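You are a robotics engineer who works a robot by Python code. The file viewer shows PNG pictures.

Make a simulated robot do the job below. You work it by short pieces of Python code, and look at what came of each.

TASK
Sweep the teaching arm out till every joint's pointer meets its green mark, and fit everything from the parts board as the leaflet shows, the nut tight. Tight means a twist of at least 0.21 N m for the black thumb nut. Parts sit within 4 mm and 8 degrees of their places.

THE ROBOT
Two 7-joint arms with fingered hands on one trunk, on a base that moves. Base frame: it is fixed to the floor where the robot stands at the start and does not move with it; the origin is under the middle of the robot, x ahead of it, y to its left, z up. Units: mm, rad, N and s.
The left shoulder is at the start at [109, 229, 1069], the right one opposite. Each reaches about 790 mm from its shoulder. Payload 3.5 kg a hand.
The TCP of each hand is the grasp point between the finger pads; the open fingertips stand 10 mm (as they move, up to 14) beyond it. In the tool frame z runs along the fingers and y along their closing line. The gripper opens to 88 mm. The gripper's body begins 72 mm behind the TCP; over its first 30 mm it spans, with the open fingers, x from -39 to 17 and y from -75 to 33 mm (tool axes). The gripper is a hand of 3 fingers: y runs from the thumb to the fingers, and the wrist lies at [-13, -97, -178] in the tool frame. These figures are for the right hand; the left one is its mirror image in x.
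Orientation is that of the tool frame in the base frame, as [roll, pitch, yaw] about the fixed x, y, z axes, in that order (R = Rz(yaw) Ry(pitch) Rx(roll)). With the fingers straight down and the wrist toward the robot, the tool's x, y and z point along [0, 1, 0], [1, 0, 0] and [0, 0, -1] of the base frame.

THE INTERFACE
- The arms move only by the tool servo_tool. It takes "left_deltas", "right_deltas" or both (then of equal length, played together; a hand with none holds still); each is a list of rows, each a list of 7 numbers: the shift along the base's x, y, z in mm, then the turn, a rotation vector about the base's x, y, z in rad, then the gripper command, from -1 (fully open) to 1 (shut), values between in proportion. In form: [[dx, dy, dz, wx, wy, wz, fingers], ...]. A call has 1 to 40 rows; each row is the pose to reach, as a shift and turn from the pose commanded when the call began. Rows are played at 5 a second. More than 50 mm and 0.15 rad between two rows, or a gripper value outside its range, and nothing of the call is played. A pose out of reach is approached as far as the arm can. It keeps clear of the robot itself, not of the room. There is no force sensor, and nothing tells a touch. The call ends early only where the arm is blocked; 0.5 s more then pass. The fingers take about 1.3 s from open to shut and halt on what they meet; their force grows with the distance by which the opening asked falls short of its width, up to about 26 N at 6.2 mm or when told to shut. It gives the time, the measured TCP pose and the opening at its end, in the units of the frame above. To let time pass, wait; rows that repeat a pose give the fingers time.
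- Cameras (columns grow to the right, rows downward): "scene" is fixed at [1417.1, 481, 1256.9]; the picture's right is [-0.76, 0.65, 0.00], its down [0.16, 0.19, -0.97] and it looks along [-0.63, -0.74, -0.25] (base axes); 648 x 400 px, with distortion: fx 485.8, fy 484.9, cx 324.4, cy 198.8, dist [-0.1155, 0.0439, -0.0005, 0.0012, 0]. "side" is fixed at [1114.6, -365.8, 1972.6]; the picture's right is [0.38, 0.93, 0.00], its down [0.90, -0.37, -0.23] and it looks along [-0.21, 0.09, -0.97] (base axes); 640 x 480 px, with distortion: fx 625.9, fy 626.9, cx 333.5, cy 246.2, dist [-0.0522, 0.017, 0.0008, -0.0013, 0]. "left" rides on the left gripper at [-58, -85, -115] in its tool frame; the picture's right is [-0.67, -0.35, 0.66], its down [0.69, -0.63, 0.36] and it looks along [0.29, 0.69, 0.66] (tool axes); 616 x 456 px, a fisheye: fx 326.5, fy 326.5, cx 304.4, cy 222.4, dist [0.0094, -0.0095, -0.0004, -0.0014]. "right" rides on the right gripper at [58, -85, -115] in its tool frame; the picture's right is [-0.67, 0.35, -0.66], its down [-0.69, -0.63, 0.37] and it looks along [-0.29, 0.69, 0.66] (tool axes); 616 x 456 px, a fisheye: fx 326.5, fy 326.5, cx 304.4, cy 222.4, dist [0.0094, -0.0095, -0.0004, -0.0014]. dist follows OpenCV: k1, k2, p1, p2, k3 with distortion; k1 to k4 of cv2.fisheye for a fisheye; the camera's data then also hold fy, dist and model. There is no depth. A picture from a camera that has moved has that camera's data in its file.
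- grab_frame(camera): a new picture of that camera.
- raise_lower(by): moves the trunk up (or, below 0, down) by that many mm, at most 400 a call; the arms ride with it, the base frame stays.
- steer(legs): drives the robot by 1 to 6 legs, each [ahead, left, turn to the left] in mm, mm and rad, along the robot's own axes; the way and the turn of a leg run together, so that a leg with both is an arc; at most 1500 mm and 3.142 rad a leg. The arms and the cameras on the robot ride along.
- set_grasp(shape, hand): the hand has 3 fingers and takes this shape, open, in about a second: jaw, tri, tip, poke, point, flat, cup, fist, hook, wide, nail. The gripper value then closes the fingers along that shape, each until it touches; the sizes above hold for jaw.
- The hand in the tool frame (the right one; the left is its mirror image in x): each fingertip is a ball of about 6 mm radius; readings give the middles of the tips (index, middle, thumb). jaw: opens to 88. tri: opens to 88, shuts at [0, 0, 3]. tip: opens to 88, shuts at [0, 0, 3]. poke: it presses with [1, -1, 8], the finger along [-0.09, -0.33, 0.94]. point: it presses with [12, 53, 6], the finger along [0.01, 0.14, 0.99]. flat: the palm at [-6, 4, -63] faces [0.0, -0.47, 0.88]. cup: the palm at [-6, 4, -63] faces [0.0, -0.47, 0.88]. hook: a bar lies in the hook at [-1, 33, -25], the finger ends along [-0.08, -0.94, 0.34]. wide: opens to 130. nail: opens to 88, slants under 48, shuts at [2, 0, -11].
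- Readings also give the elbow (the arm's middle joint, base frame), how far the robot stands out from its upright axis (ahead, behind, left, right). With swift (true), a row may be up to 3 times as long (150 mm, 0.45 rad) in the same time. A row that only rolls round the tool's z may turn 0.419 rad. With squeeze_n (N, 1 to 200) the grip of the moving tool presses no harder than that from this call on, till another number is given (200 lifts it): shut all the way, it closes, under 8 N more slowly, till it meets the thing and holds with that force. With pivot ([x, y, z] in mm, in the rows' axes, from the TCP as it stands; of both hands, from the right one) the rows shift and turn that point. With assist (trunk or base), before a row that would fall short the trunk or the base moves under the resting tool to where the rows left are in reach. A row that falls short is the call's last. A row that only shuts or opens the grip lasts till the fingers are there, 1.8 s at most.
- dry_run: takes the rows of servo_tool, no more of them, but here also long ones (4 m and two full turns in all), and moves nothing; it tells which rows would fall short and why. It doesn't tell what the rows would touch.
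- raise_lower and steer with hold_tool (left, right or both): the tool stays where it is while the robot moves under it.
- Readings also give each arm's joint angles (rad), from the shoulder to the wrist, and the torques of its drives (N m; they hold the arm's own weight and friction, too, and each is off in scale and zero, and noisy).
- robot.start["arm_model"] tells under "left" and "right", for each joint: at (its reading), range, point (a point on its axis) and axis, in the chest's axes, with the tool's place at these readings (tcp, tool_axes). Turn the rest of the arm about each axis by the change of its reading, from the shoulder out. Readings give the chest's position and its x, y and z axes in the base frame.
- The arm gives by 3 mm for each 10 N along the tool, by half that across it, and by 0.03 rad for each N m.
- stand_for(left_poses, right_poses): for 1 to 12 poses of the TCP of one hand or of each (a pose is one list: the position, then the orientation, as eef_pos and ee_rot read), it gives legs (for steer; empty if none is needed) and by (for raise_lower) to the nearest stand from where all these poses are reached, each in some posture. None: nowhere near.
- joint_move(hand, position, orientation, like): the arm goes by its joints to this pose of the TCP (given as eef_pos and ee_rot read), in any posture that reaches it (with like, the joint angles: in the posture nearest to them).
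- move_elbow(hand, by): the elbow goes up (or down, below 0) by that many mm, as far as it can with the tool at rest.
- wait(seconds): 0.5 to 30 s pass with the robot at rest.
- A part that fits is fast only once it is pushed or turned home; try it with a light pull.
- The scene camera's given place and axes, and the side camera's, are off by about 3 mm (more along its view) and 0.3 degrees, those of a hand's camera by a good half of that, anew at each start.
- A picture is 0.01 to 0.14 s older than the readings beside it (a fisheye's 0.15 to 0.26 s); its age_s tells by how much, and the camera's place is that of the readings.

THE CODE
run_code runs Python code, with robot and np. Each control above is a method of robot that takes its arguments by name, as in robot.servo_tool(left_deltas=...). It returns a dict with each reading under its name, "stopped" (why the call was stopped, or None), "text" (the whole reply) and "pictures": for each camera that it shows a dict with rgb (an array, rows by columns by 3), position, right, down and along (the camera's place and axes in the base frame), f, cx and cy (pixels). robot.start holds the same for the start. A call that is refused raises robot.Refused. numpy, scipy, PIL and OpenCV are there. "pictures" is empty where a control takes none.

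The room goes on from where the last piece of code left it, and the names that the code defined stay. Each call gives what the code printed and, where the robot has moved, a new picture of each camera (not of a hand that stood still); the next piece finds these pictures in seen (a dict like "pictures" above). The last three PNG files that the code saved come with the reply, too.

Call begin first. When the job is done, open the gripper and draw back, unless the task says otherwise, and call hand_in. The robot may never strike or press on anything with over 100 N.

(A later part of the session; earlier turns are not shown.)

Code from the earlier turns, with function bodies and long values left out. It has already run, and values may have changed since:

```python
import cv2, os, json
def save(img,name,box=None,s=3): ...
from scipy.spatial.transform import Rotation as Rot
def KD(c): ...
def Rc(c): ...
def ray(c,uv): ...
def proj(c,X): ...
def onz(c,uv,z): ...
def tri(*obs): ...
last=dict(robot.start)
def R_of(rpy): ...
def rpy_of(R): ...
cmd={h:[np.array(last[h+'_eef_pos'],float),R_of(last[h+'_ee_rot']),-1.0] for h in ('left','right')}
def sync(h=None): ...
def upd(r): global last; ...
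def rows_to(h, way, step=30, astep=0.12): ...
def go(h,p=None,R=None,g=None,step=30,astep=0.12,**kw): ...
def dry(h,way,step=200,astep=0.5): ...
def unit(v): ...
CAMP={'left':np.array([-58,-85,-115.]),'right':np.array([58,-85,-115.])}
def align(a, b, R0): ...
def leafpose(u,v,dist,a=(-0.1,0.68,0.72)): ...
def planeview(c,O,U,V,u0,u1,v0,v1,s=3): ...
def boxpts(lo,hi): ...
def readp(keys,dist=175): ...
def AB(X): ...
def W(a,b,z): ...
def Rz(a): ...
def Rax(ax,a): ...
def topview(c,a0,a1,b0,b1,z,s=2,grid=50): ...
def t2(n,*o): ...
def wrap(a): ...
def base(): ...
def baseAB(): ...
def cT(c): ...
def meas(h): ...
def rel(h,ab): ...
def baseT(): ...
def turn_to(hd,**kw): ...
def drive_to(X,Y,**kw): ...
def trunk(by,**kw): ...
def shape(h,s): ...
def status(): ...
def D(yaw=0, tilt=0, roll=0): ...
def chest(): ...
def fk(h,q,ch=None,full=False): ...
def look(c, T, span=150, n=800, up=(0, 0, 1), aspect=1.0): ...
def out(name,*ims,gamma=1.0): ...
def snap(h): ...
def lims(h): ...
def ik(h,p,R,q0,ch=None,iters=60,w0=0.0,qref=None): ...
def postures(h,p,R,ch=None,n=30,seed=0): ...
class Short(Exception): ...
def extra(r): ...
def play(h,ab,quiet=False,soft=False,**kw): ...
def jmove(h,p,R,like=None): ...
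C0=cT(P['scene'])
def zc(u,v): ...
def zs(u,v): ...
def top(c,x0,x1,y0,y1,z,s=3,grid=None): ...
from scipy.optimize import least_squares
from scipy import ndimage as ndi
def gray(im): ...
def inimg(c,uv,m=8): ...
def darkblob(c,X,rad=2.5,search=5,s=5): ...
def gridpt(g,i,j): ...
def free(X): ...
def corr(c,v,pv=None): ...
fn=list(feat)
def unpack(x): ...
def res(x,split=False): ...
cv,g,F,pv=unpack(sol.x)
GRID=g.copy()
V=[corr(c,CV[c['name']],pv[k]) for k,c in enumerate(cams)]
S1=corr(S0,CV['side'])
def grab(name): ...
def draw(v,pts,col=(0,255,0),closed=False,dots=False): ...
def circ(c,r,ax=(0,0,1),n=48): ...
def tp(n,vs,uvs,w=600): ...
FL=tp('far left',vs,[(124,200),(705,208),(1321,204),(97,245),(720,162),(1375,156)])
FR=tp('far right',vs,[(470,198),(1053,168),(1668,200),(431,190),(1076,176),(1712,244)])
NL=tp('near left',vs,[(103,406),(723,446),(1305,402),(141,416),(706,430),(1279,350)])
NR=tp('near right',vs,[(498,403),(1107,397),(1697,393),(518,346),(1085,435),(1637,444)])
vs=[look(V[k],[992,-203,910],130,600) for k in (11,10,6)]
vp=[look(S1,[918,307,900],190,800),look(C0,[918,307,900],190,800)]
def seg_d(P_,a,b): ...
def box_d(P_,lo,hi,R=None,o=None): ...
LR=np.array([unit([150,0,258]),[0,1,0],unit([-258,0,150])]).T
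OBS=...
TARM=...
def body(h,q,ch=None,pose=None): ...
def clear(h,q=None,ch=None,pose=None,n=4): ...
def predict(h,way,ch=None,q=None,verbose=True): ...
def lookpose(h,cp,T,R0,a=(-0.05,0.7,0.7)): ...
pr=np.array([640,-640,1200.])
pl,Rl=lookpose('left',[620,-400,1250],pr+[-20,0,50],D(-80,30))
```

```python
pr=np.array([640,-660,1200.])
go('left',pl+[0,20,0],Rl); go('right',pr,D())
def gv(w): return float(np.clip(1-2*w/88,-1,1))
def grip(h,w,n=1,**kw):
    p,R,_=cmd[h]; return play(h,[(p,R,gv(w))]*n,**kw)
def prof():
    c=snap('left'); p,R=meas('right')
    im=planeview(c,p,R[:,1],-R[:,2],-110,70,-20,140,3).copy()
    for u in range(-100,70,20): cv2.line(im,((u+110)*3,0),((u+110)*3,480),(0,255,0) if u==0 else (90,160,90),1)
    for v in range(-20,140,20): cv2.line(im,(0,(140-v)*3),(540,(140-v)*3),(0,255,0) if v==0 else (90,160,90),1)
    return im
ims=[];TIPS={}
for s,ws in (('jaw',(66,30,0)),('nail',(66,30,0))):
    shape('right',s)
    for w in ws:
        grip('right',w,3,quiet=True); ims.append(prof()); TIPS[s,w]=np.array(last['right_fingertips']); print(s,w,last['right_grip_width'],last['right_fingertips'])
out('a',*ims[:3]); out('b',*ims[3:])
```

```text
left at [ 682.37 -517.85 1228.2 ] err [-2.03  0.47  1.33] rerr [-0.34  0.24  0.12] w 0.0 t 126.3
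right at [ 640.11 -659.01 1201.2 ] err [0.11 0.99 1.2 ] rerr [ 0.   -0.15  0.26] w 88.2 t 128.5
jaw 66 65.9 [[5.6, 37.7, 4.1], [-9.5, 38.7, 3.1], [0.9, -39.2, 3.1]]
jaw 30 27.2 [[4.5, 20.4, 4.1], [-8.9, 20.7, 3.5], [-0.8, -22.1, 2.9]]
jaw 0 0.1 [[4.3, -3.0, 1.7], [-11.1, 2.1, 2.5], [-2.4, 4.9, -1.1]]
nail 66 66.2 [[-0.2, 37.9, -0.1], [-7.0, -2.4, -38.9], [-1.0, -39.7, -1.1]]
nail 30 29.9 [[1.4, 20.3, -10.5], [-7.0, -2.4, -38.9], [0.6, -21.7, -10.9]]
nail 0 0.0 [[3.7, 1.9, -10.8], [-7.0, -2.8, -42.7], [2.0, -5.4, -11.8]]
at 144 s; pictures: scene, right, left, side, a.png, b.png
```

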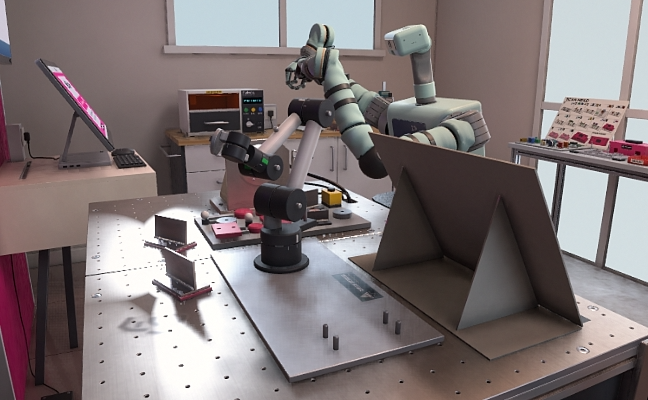

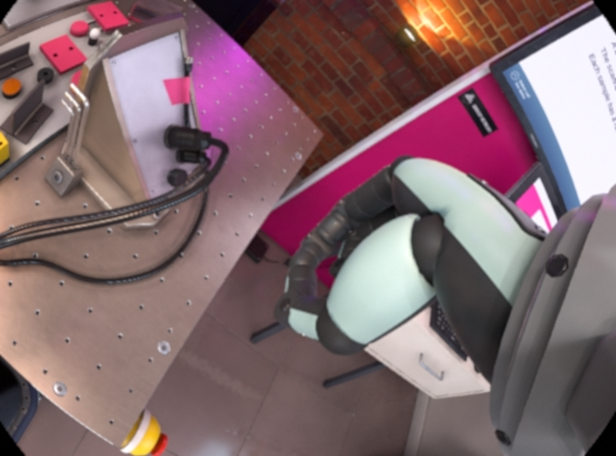

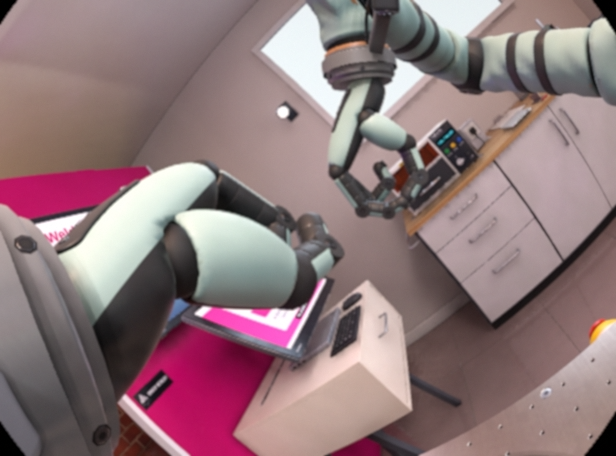

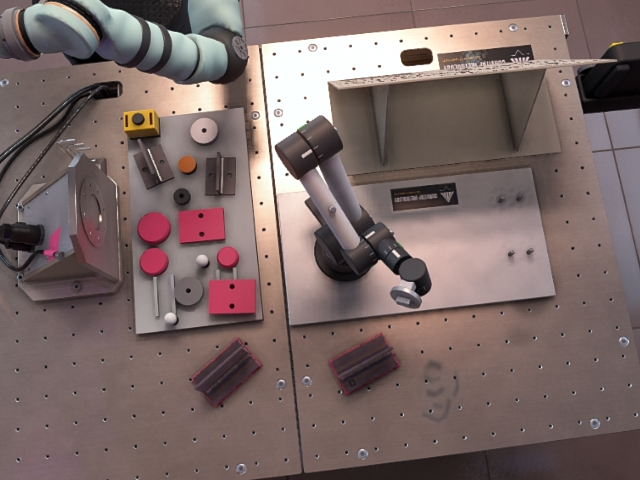

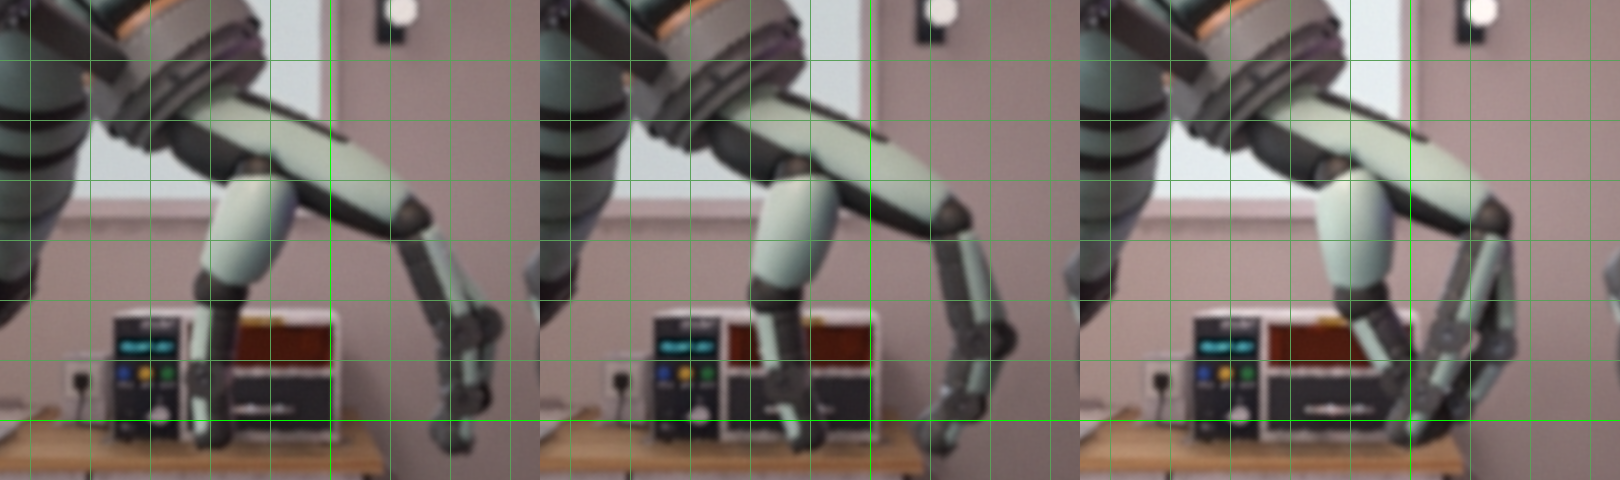

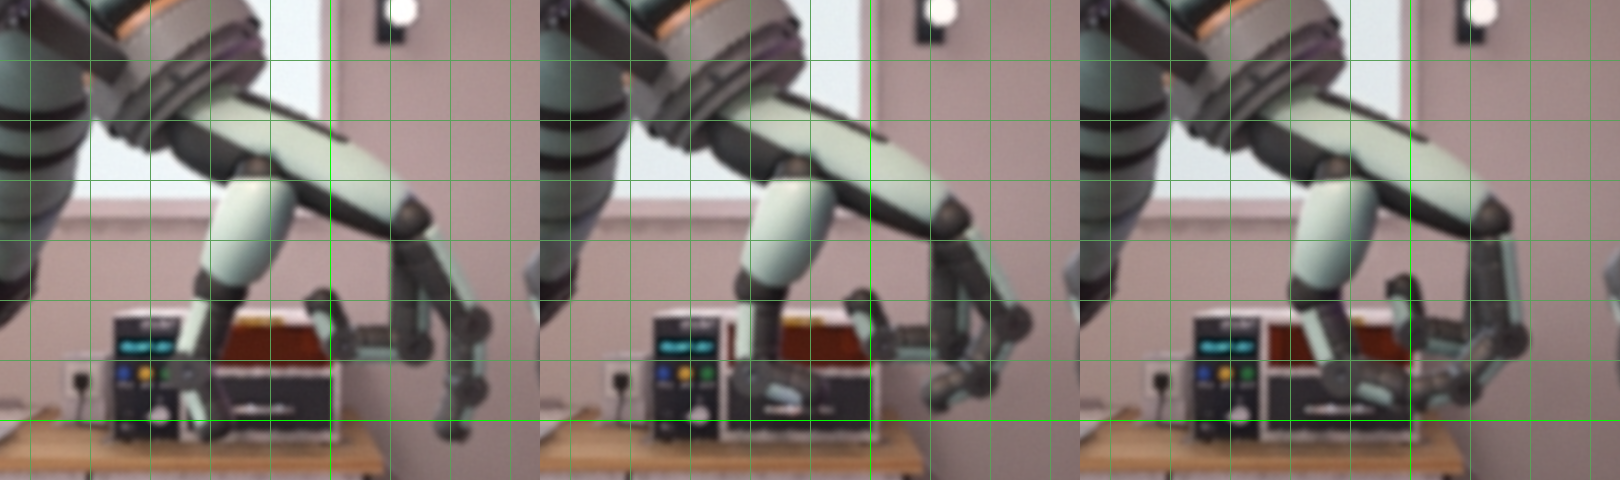

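```python
a1=tp('FL',vs,[(168,173),(758,188),(1362,196)])
a2=tp('FR',vs,[(504,233),(1101,231),None])
a3=tp('NL',vs,[(80,353),(682,353),(1284,338)])
a4=tp('NR',vs,[(466,428),(1070,406),(1671,370)])
print((a1+a2+a3+a4)/4, np.degrees(np.arctan2(*(a1+a2-a3-a4)[[1,0]])))
shape('right','jaw')
go('right',[620,-720,1250],D())
go('left',[680,-300,1200],D(-10))
shape('left','jaw')
predict('left',[([880,-230,1060],D(-5)),([992,-203,960],D(-5)),([992,-203,910],D(-5))])
status()
```

```text
FL [1020.41 -166.98  916.79] [0.6, 1.5, 1.0]
FR [1014.21 -245.37  915.89] [0.9, 0.8]
NL [ 966.55 -161.56  912.99] [1.7, 2.7, 1.6]
NR [ 954.13 -240.81  920.48] [4.1, 9.4, 6.2]
[ 988.82 -203.68  916.54] -5.007103195691774
right at [ 617.16 -720.45 1250.6 ] err [-2.84 -0.45  0.6 ] rerr [ 0.11 -0.15  0.26] w 87.9 t 145.9
left at [ 679.53 -298.96 1200.2 ] err [-0.47  1.04  0.2 ] rerr [ 0.   -0.33 -0.05] w 0.0 t 149.6
pred left err 0.0 margin 0.5 q [ 1.53  0.55 -0.78  0.53  1.34 -1.19  0.5 ] elbow [ 612.38 -141.47 1076.47] [(14, 'fore', 'tarm'), (57, 'wrist', 'tarm'), (63, 'palm', 'table'), (68, 'upper', 'leaflet')]
left [ 679.59 -299.15 1200.2 ] w 75.6 jaw elbow [ 526.56  -17.28 1248.1 ] q [2.025, 1.171, -0.897, 1.936, 2.337, -2.143, 1.826]
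right [ 619.77 -718.66 1250.7 ] w 87.9 jaw elbow [ 386.25 -916.98 1256.5 ] q [2.293, 1.703, -1.124, 1.955, 2.601, -2.178, 1.585]
base [ 222.63 -425.19   -0.15] chest [ 255.59 -425.17 1102.4 ] [-181.0, 273.0]
at 151 s; pictures: scene, right, left, side
```

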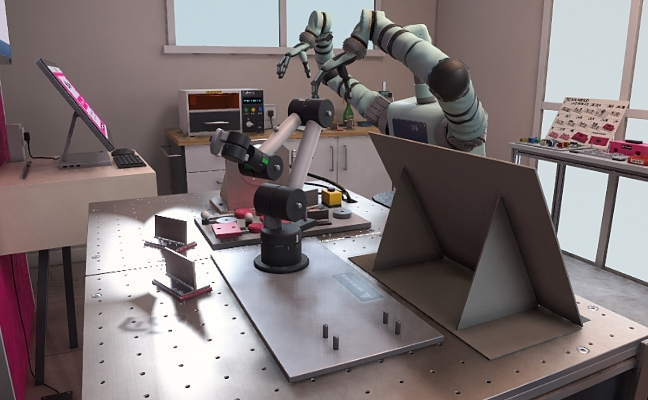

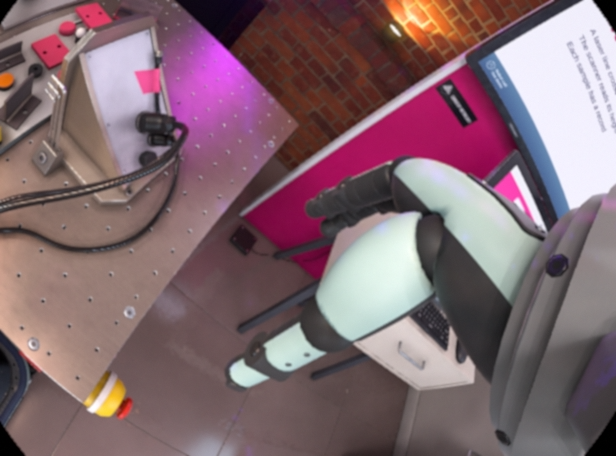

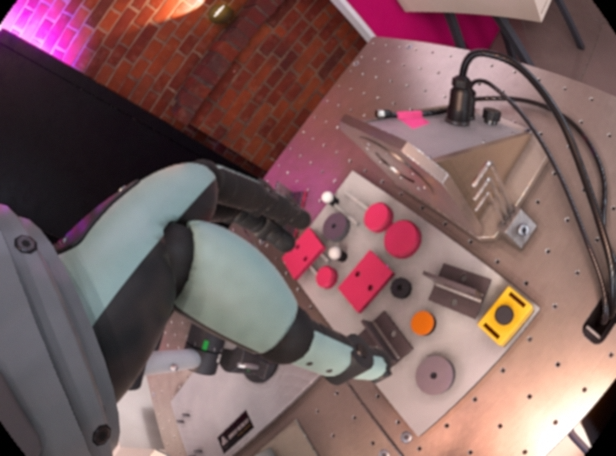

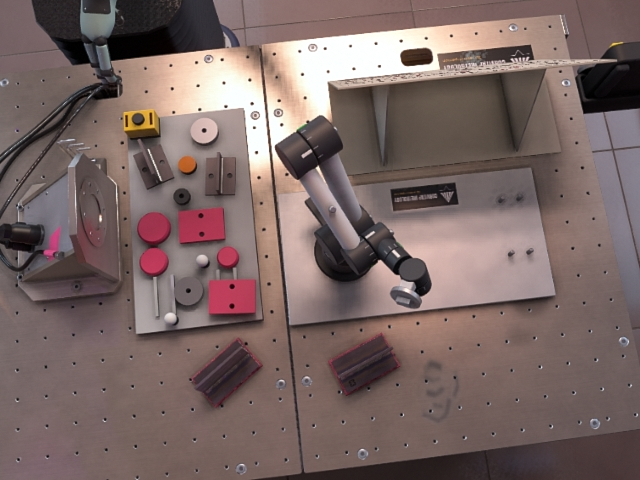

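```python
PAD2=(FL+FR+NL+NR)/4; print(PAD2)
predict('left',[([840,-260,1050],D(-0.6)),([858,-250,960],None),([858,-250,906],None)])
go('left',[840,-260,1050],D(-0.6),gv(68))
go('left',[858,-250,950])
print(clear('left'),last['left_fingertips'])
c=snap('left')
def tipsW(h): p,R=meas(h); return p+np.array(last[h+'_fingertips'])@R.T
def rect(c,yaw,L,Wd):
    return np.array(c)+np.array([[L/2,Wd/2,0],[L/2,-Wd/2,0],[-L/2,-Wd/2,0],[-L/2,Wd/2,0]])@Rz(np.radians(yaw)).T
v=look(c,[858,-250,920],180,900); draw(v,rect(PAD2,-0.6,58,80),closed=True); draw(v,tipsW('left'),(255,255,0),dots=True); out('a',v)
```

```text
[ 858.01 -249.82  904.63]
pred left err 0.0 margin 0.6 q [ 1.29  0.89 -0.9   1.6   1.32 -1.57  1.39] elbow [ 565.16  -29.63 1046.62] [(49, 'fore', 'leaflet'), (49, 'upper', 'leaflet'), (59, 'palm', 'table'), (59, 'upper', 'sup1')]
left at [ 838.64 -260.   1049.7 ] err [-1.36 -0.   -0.3 ] rerr [0.23 0.03 0.12] w 67.1 t 152.9
left at [ 856.52 -250.86  949.1 ] err [-1.48 -0.86 -0.9 ] rerr [ 0.23 -0.04  0.12] w 67.1 t 154.2
[(55, 'upper', 'sup1'), (58, 'fore', 'leaflet'), (58, 'upper', 'leaflet'), (62, 'fore', 'sup1')] [[-4.5, 40.3, 4.5], [9.0, 39.6, 2.8], [0.5, -40.8, 2.1]]
at 155 s; pictures: scene, left, side, a.png
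```

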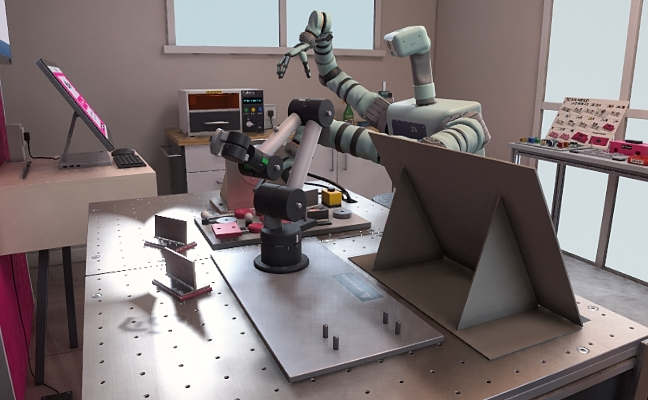

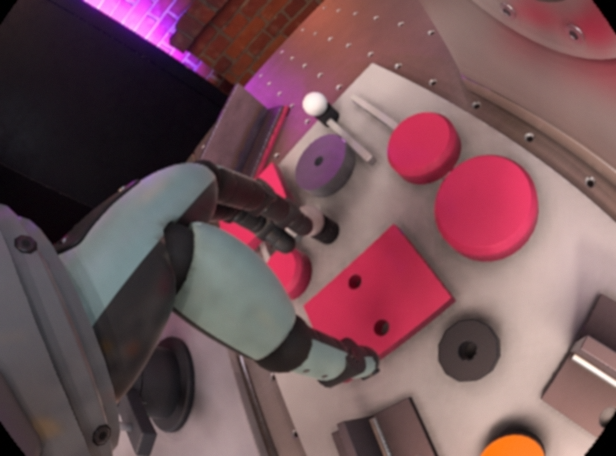

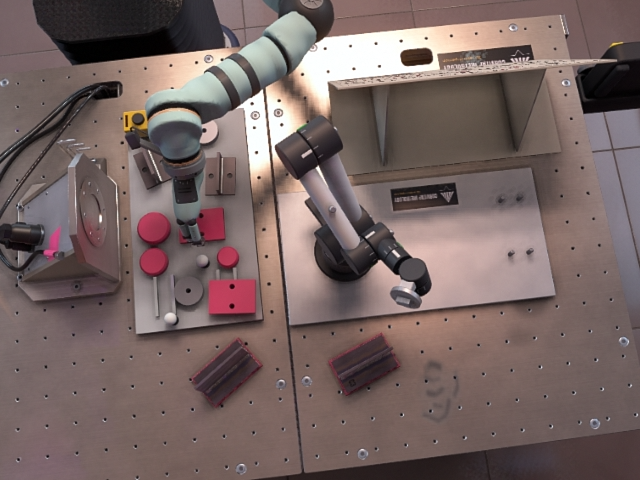

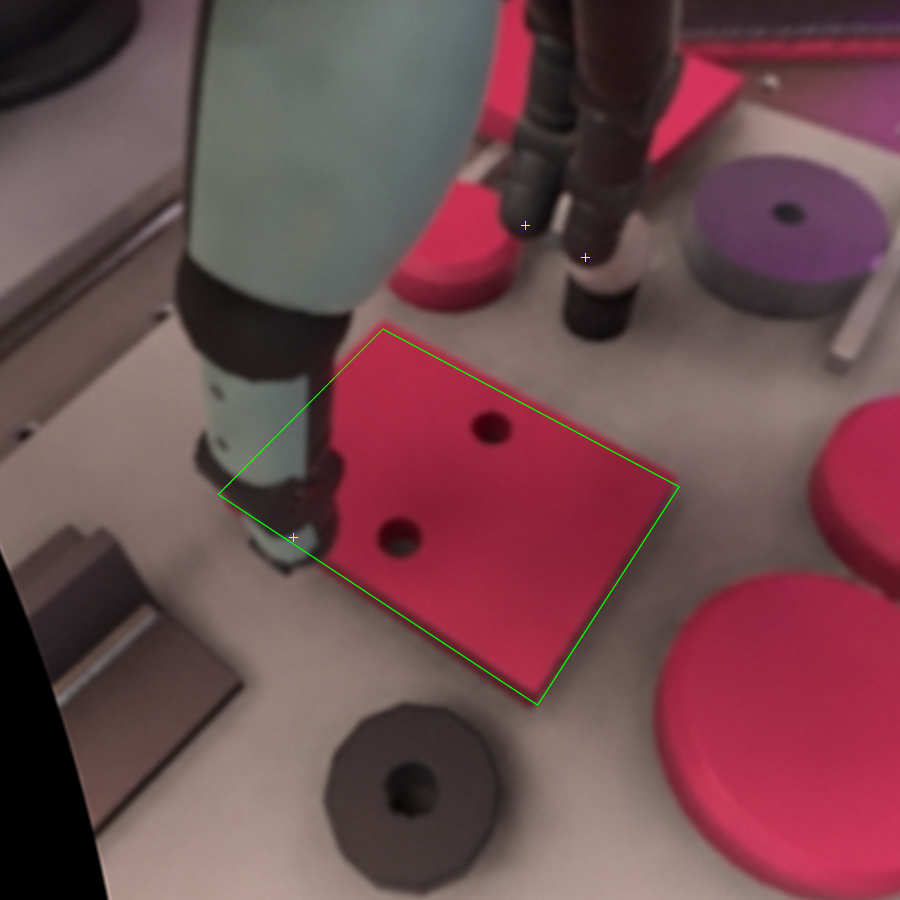

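```python
LM={k:F[i].copy() for i,k in enumerate(fn)}
def reloc(c,names=None,extra_obs=(),grid=True,verbose=True,sig=0.8):
    o=list(extra_obs)
    for k in (names if names is not None else LM):
        X=LM[k]; d=c['position']-X
        if d[2]/np.linalg.norm(d)<0.5 or not inimg(c,proj(c,X),14): continue
        Y,con,rs=darkblob(c,X,rad=4,search=5)
        if Y is not None and con>0.15 and rs<0.12: o.append((X,proj(c,Y)))
    if grid:
        for i in range(16):
            for j in range(-11,13):
                X=gridpt(GRID,i,j); d=c['position']-X
                if not free(X) or d[2]/np.linalg.norm(d)<0.6 or not inimg(c,proj(c,X),14): continue
                Y,con,rs=darkblob(c,X,search=4)
                if Y is not None and con>0.2 and rs<0.15: o.append((X,proj(c,Y)))
    if not o: print('no landmarks'); return c
    X=np.array([a for a,b in o]); U=np.array([b for a,b in o]); z6=np.zeros(6)
    f=lambda v:np.r_[(proj(corr(c,z6,v),X)-U).ravel()/0.4,v/[sig,sig,sig,.0015,.0015,.0015]]
    s=least_squares(f,z6,loss='soft_l1',x_scale=[1,1,1,.003,.003,.003]); d=corr(c,z6,s.x)
    d['tool']=(c['tool'][0]+s.x[:3],Rot.from_rotvec(s.x[3:]).as_matrix()@c['tool'][1])
    if verbose: print('reloc n',len(o),s.x[:3],np.degrees(s.x[3:]),'rms',np.sqrt((s.fun[:-6]**2).mean())*0.4,'tcp',d['tool'][0],'tcp-cmd',d['tool'][0]-c['cmd'][0])
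    return d
c2=reloc(c)
def blobc(c,X,r,test,n=200):
    v=look(c,X,r*3.2,n); m=test(v['rgb'].astype(float)); lab,k=ndi.label(m); l=lab[n//2,n//2]
    if l==0: return None
    m=ndi.binary_fill_holes(lab==l); yy,xx=np.nonzero(m)
    return v,np.array([xx.mean(),yy.mean()]),np.sqrt(m.sum()/np.pi)*r*3.2/n
vs=[look(V[k],[921,-250,915],70,450) for k in (11,10,6)]+[look(S1,[921,-250,915],70,450)]
vs2=[look(V[k],[1018,-312,915],70,450) for k in (11,10,6)]+[look(S1,[1018,-312,915],70,450)]
out('a',*vs);out('b',*vs2)
```

```text
reloc n 7 [-1.38 -0.88 -0.6 ] [ 0.01  0.05 -0.01] rms 0.49090704595380247 tcp [ 855.15 -251.73  948.5 ] tcp-cmd [-2.85 -1.73 -1.5 ]
at 155 s; pictures: a.png, b.png
```

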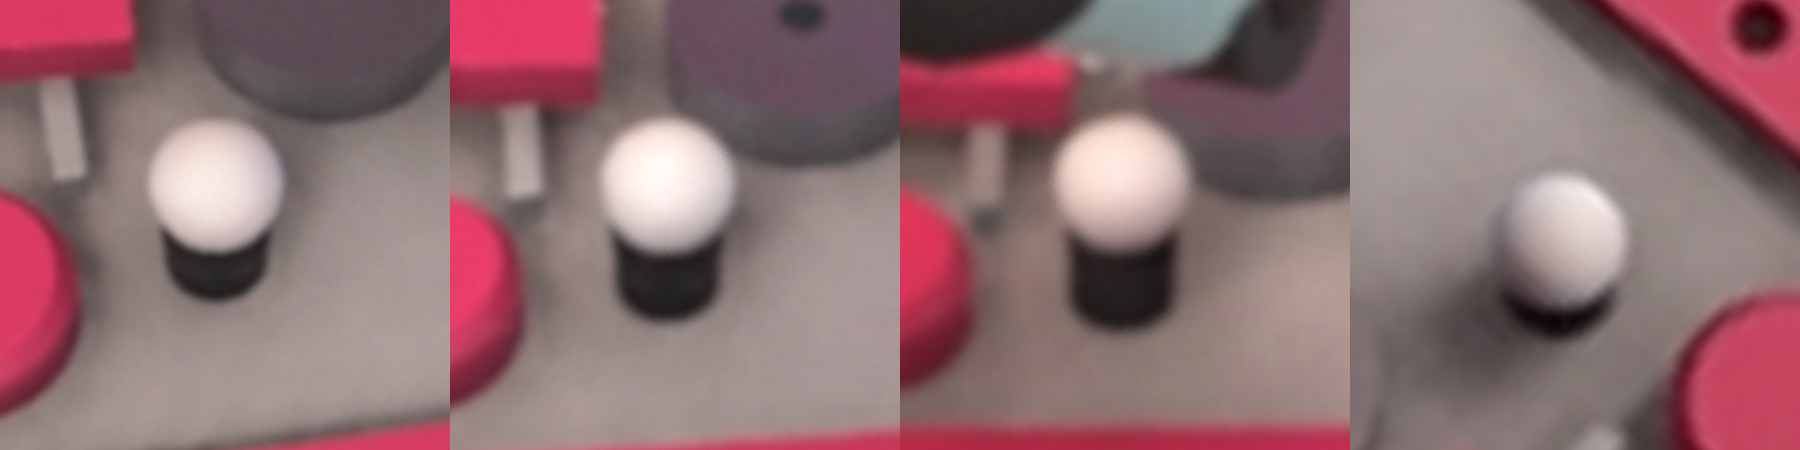

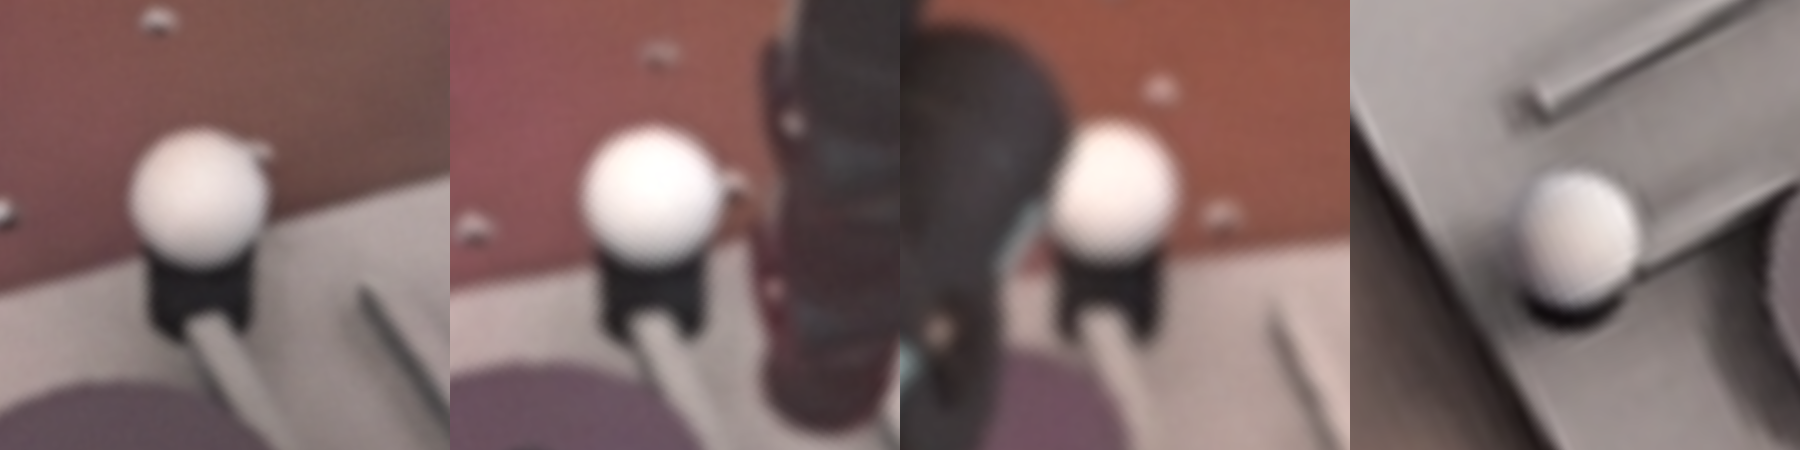

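```python
BALL1=tp('ball1',vs,[(216,185),(668,185),(1122,183),(1563,240)],450)
BALL2=tp('ball2',vs2,[(200,198),(652,196),(1111,190),(1578,238)],450)
off=np.array([-2.5,-1.5,-1.3])
go('left',np.array([857.0,-245,950])-off,None,gv(65))
go('left',np.array([857.0,-245,917])-off,step=10)
c=reloc(snap('left'),['p2a','p2b','nut','w1']); print(last['left_fingertips'])
v=look(c,[868,-250,910],140,900); draw(v,rect(PAD2,-0.6,58,80),closed=True); out('a',v)
```

```text
ball1 [ 925.26 -249.35  919.74] [1.1, 1.0, 2.3, 2.9]
ball2 [1019.42 -309.01  920.25] [3.1, 1.9, 7.7, 3.0]
left at [ 858.22 -244.76  952.6 ] err [-1.28 -1.26  1.3 ] rerr [ 0.11 -0.04  0.12] w 64.6 t 155.3
left at [ 856.86 -244.73  919.1 ] err [-2.64 -1.23  0.8 ] rerr [ 0.11 -0.04  0.12] w 66.0 t 156.5
reloc n 4 [-0.22 -0.22  0.37] [0.02 0.03 0.05] rms 0.675171555176149 tcp [ 856.63 -244.95  919.47] tcp-cmd [-2.87 -1.45  1.17]
[[-4.6, 38.2, 4.0], [8.5, 37.5, 2.8], [0.5, -39.1, 2.9]]
at 157 s; pictures: scene, left, side, a.png
```

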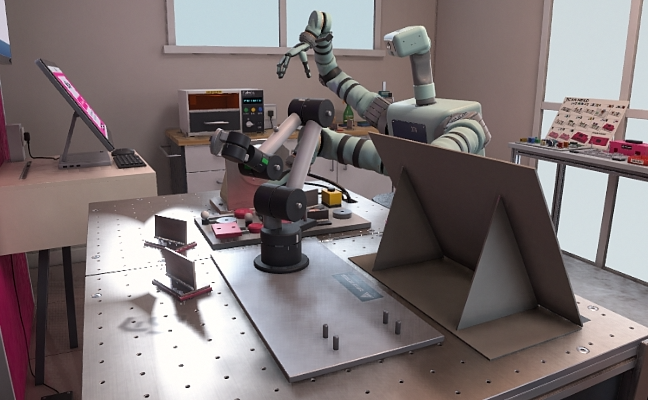

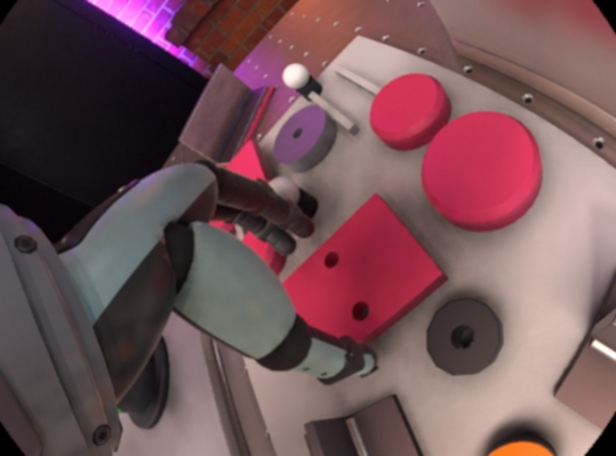

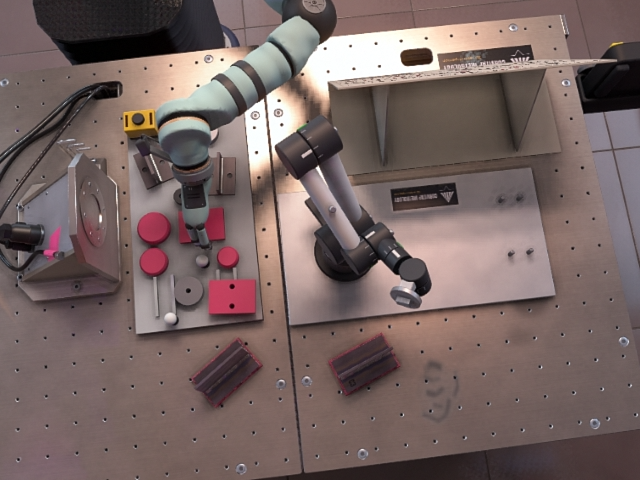

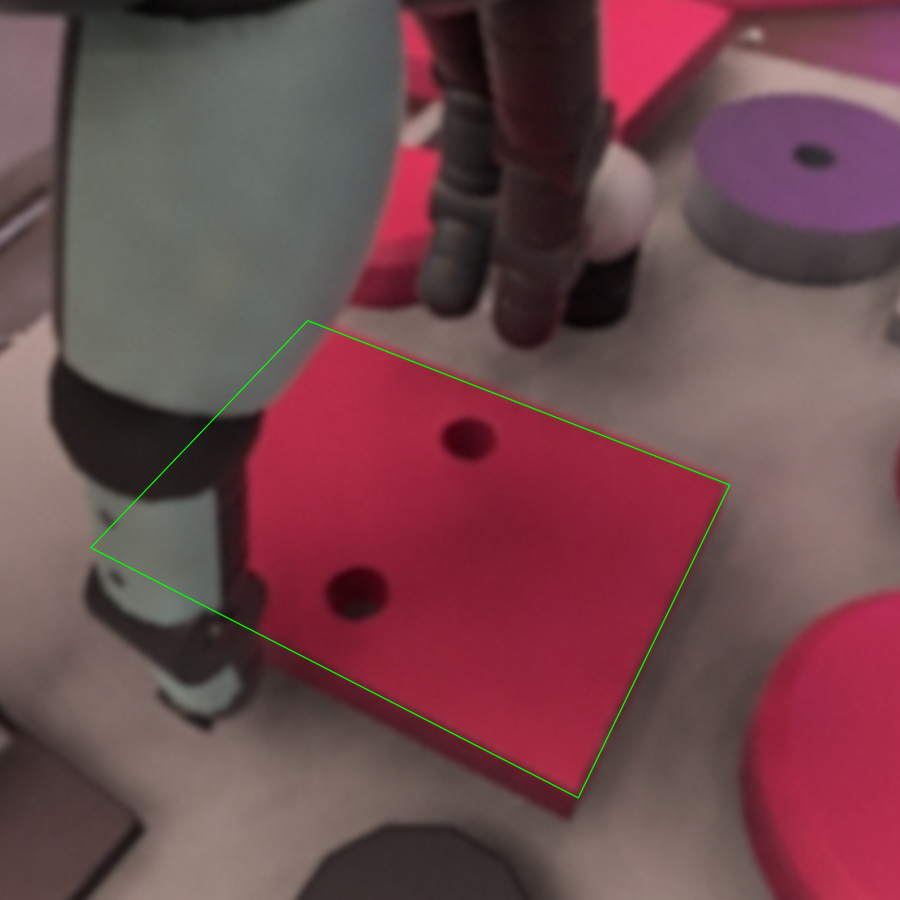

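```python
def dmove(h,d,step=10,**kw): return go(h,cmd[h][0]+np.array(d,float),step=step,**kw)
def ft(h): print(h,'tips',last[h+'_fingertips'],'w',last[h+'_grip_width'],'tq',last[h+'_joint torques'])
dmove('left',[1,0,-10],step=5); ft('left')
dmove('left',[0,0,-2.5]); ft('left')
dmove('left',[0,0,-1]); ft('left')
grip('left',0,1,squeeze_n=18); ft('left')
dmove('left',[0,0,20],step=5); ft('left')
c=snap('left')
out('a',look(c,meas('left')[0],140,900))
```

```text
left at [ 857.79 -244.36  908.9 ] err [-2.71 -0.86  0.6 ] rerr [0.23 0.03 0.12] w 66.0 t 158.0
left tips [[-4.6, 38.2, 4.0], [8.5, 37.5, 2.8], [0.5, -39.1, 2.9]] w 66.0 tq [17.14, 5.87, 4.99, 1.29, -0.16, 0.22, 0.07]
left at [ 858.78 -242.73  905.5 ] err [-1.72  0.77 -0.3 ] rerr [ 0.23 -0.04  0.12] w 66.0 t 158.4
left tips [[-4.6, 38.2, 4.0], [8.5, 37.5, 2.8], [0.5, -39.1, 2.9]] w 66.0 tq [17.27, 6.56, 4.99, 1.65, -0.13, 0.19, 0.05]
left at [ 858.98 -242.67  905.2 ] err [-1.52  0.83  0.4 ] rerr [ 0.23 -0.04  0.12] w 65.8 t 158.9
left tips [[-4.6, 38.2, 4.0], [8.5, 37.5, 2.8], [0.5, -39.1, 2.9]] w 65.8 tq [16.75, 5.97, 4.83, 1.53, -0.09, 0.17, 0.07]
left at [ 858.88 -242.7   905.3 ] err [-1.62  0.8   0.5 ] rerr [ 0.23 -0.38  0.12] w 53.8 t 160.0
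left tips [[-4.9, 33.3, 3.9], [8.1, 34.5, 2.7], [0.2, -31.7, 3.5]] w 53.8 tq [16.69, 6.17, 4.97, 0.71, -0.04, 0.14, 0.01]
left at [ 858.07 -243.87  924.2 ] err [-2.43 -0.37 -0.6 ] rerr [ 0.23 -0.27  0.12] w 52.0 t 161.2
left tips [[-4.7, 32.0, 2.8], [9.4, 32.4, 3.6], [0.2, -31.7, 3.5]] w 52.0 tq [18.26, 6.89, 5.25, 1.17, -0.17, 0.17, 0.02]
at 162 s; pictures: scene, left, side, a.png
```

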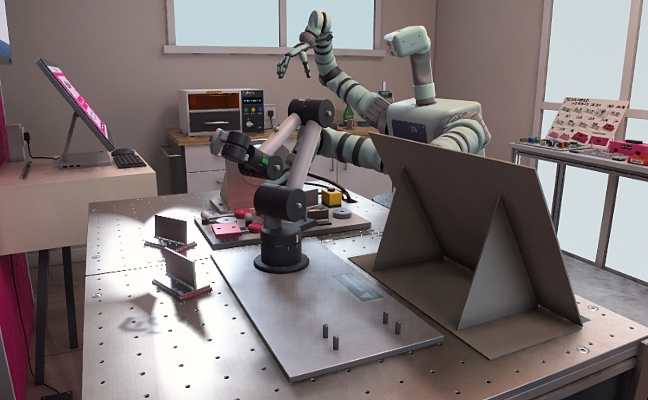

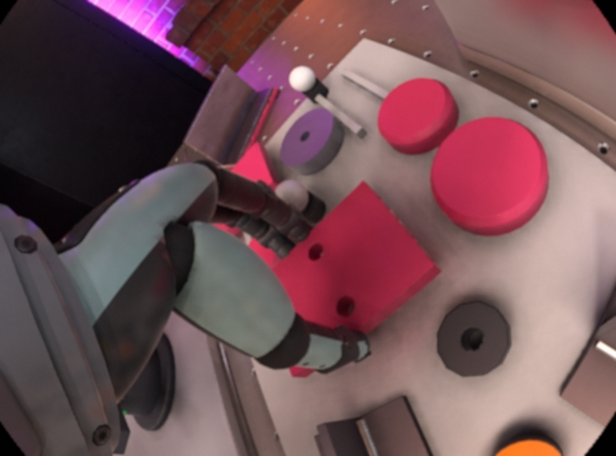

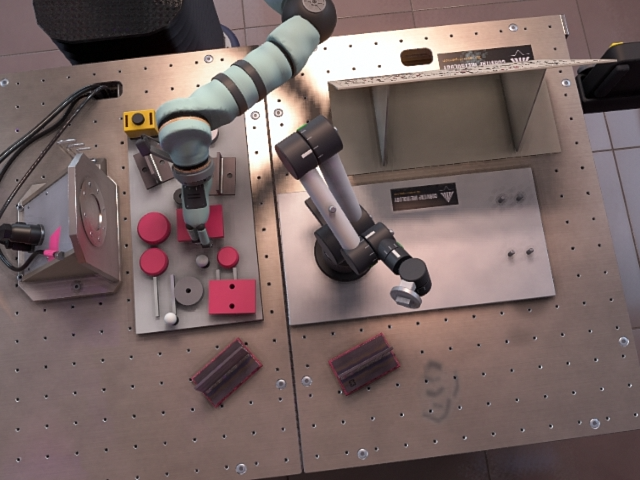

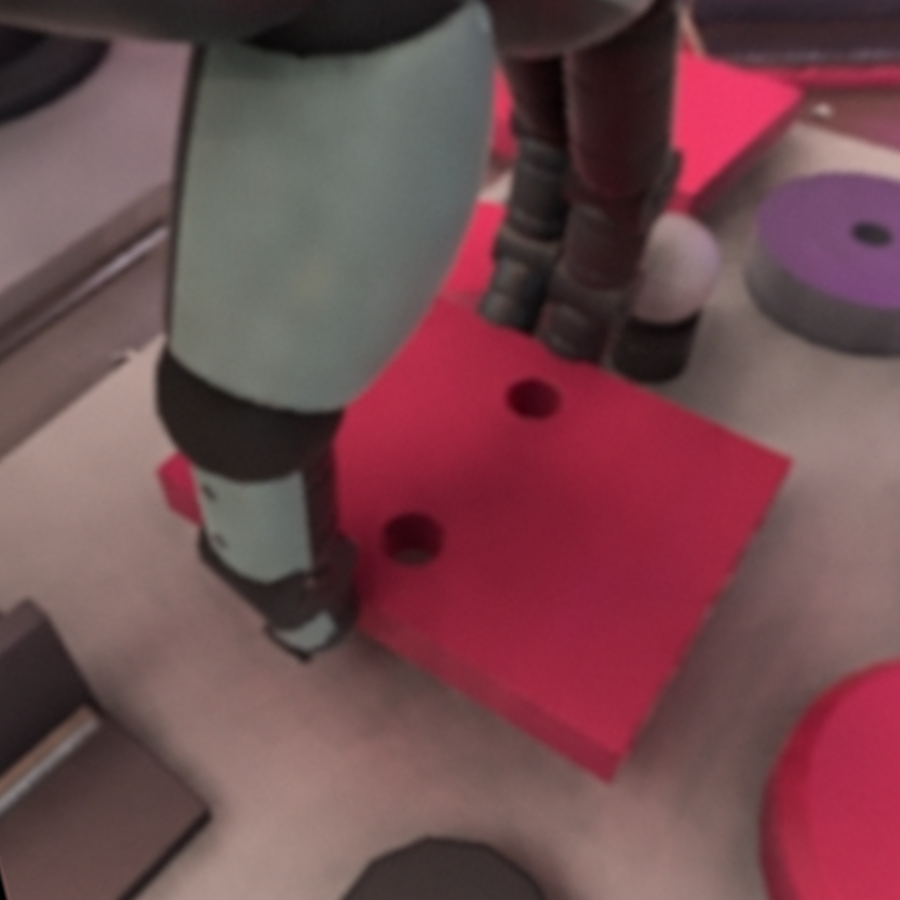

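```python
def fitpose(obs,p0,R0,sig_rot=None,sig_pos=None):
    # obs: list of (view, model point, uv)
    def f(v):
        R=Rot.from_rotvec(v[3:]).as_matrix()@R0; p=p0+v[:3]
        r=[(proj(c,p+R@np.array(m,float))-uv)*np.linalg.norm(p-c['position'])/c['f']/0.3 for c,m,uv in obs]
        if sig_rot is not None: r.append(v[3:]/np.radians(sig_rot))
        if sig_pos is not None: r.append(v[:3]/sig_pos)
        return np.concatenate(r)
    s=least_squares(f,np.zeros(6),x_scale=[1,1,1,.02,.02,.02]); R=Rot.from_rotvec(s.x[3:]).as_matrix()@R0
    print('fit p',p0+s.x[:3],'rpy',np.degrees(rpy_of(R)),'res mm',np.round(np.linalg.norm(s.fun[:2*len(obs)].reshape(-1,2),axis=1)*0.3,2))
    return p0+s.x[:3],R
def intool(c,p,R):
    tp_,tR=c['tool']; return tR.T@(p-tp_),tR.T@R
v=look(c,meas('left')[0],140,900)
pp,pR=fitpose([(v,(28.8,-39.8,0),(791,460)),(v,(-28.8,-39.8,0),(615,753)),(v,(-28.8,39.8,0),(158,468)),(v,(17,0,0),(533,398)),(v,(-17,0,0),(413,538)),(v,(-28.8,-39.8,-8),(610,782))],np.array([858,-250,924.]),np.eye(3))
HOLD={'left':intool(c,pp,pR)}; print(HOLD)
go('left',[840,-270,1060]); go('left',[640,-300,1250],step=40)
status()
```

```text
fit p [ 858.51 -248.66  923.33] rpy [ 1.23 -0.85 -0.87] res mm [0.14 0.33 0.15 0.18 0.14 0.55]
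{'left': (array([-4.79,  0.47,  0.85]), array([[-0.01,  1.  , -0.02],
       [ 1.  ,  0.01, -0.01],
       [-0.01, -0.02, -1.  ]]))}
left at [ 839.05 -269.45 1060.  ] err [-0.95  0.55 -0.  ] rerr [ 0.23 -0.15  0.06] w 51.7 t 163.2
left at [ 640.33 -300.03 1250.4 ] err [ 0.33 -0.03  0.4 ] rerr [ 0.23 -0.21  0.06] w 48.4 t 165.1
left [ 640.33 -300.03 1250.4 ] w 48.4 jaw elbow [ 495.72  -32.4  1304.9 ] q [2.318, 1.185, -1.059, 1.89, 2.578, -2.297, 2.096]
right [ 619.96 -719.34 1249.6 ] w 87.9 jaw elbow [ 387.12 -920.06 1254.3 ] q [2.285, 1.702, -1.112, 1.95, 2.604, -2.185, 1.59]
base [ 222.63 -425.19   -0.15] chest [ 256.05 -423.89 1101.9 ] [-181.0, 273.0]
at 165 s; pictures: scene, left, side
```

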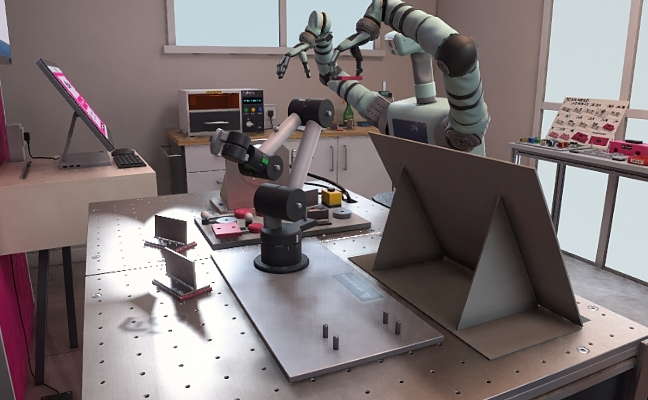

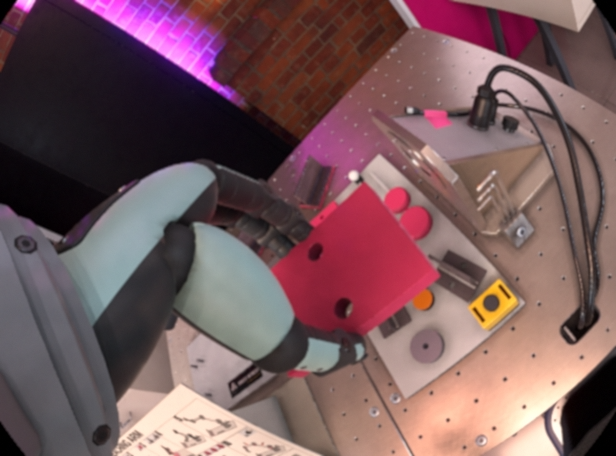

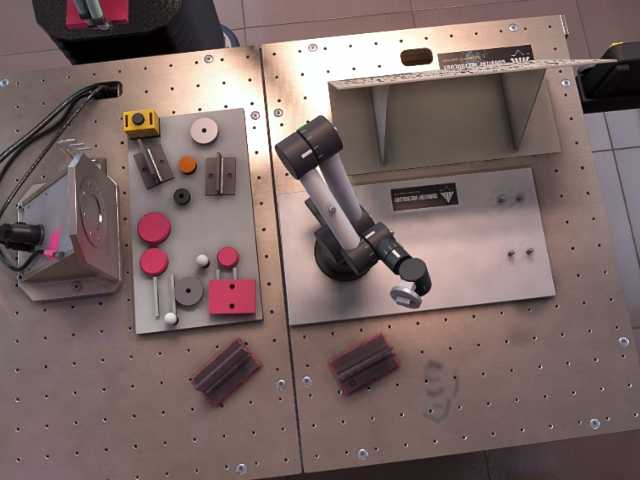

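```python
ft('left')
def tview(c,h=None,T=(0,0,0),span=140,n=900):
    p,R=c['tool']; return look(c,p+R@np.array(T,float),span,n,up=-R[:,2])
c1=grab('left'); upd(robot.wait(seconds=5)); ft('left'); c2=grab('left')
out('a',tview(c,n=600),tview(c1,n=600),tview(c2,n=600))
out('b',look(grab('scene'),meas('left')[0],200,700))
```

```text
left tips [[-4.7, 32.0, 2.8], [9.4, 32.4, 3.6], [1.7, -32.4, 1.8]] w 48.4 tq [12.38, 0.92, 3.42, -4.56, -0.18, -0.08, 0.13]
left tips [[-4.7, 32.0, 2.8], [9.4, 31.7, 2.7], [-0.2, -33.6, 2.6]] w 48.4 tq [11.59, 1.05, 3.33, -4.79, -0.24, -0.03, 0.09]
at 170 s; pictures: scene, side, a.png, b.png
```

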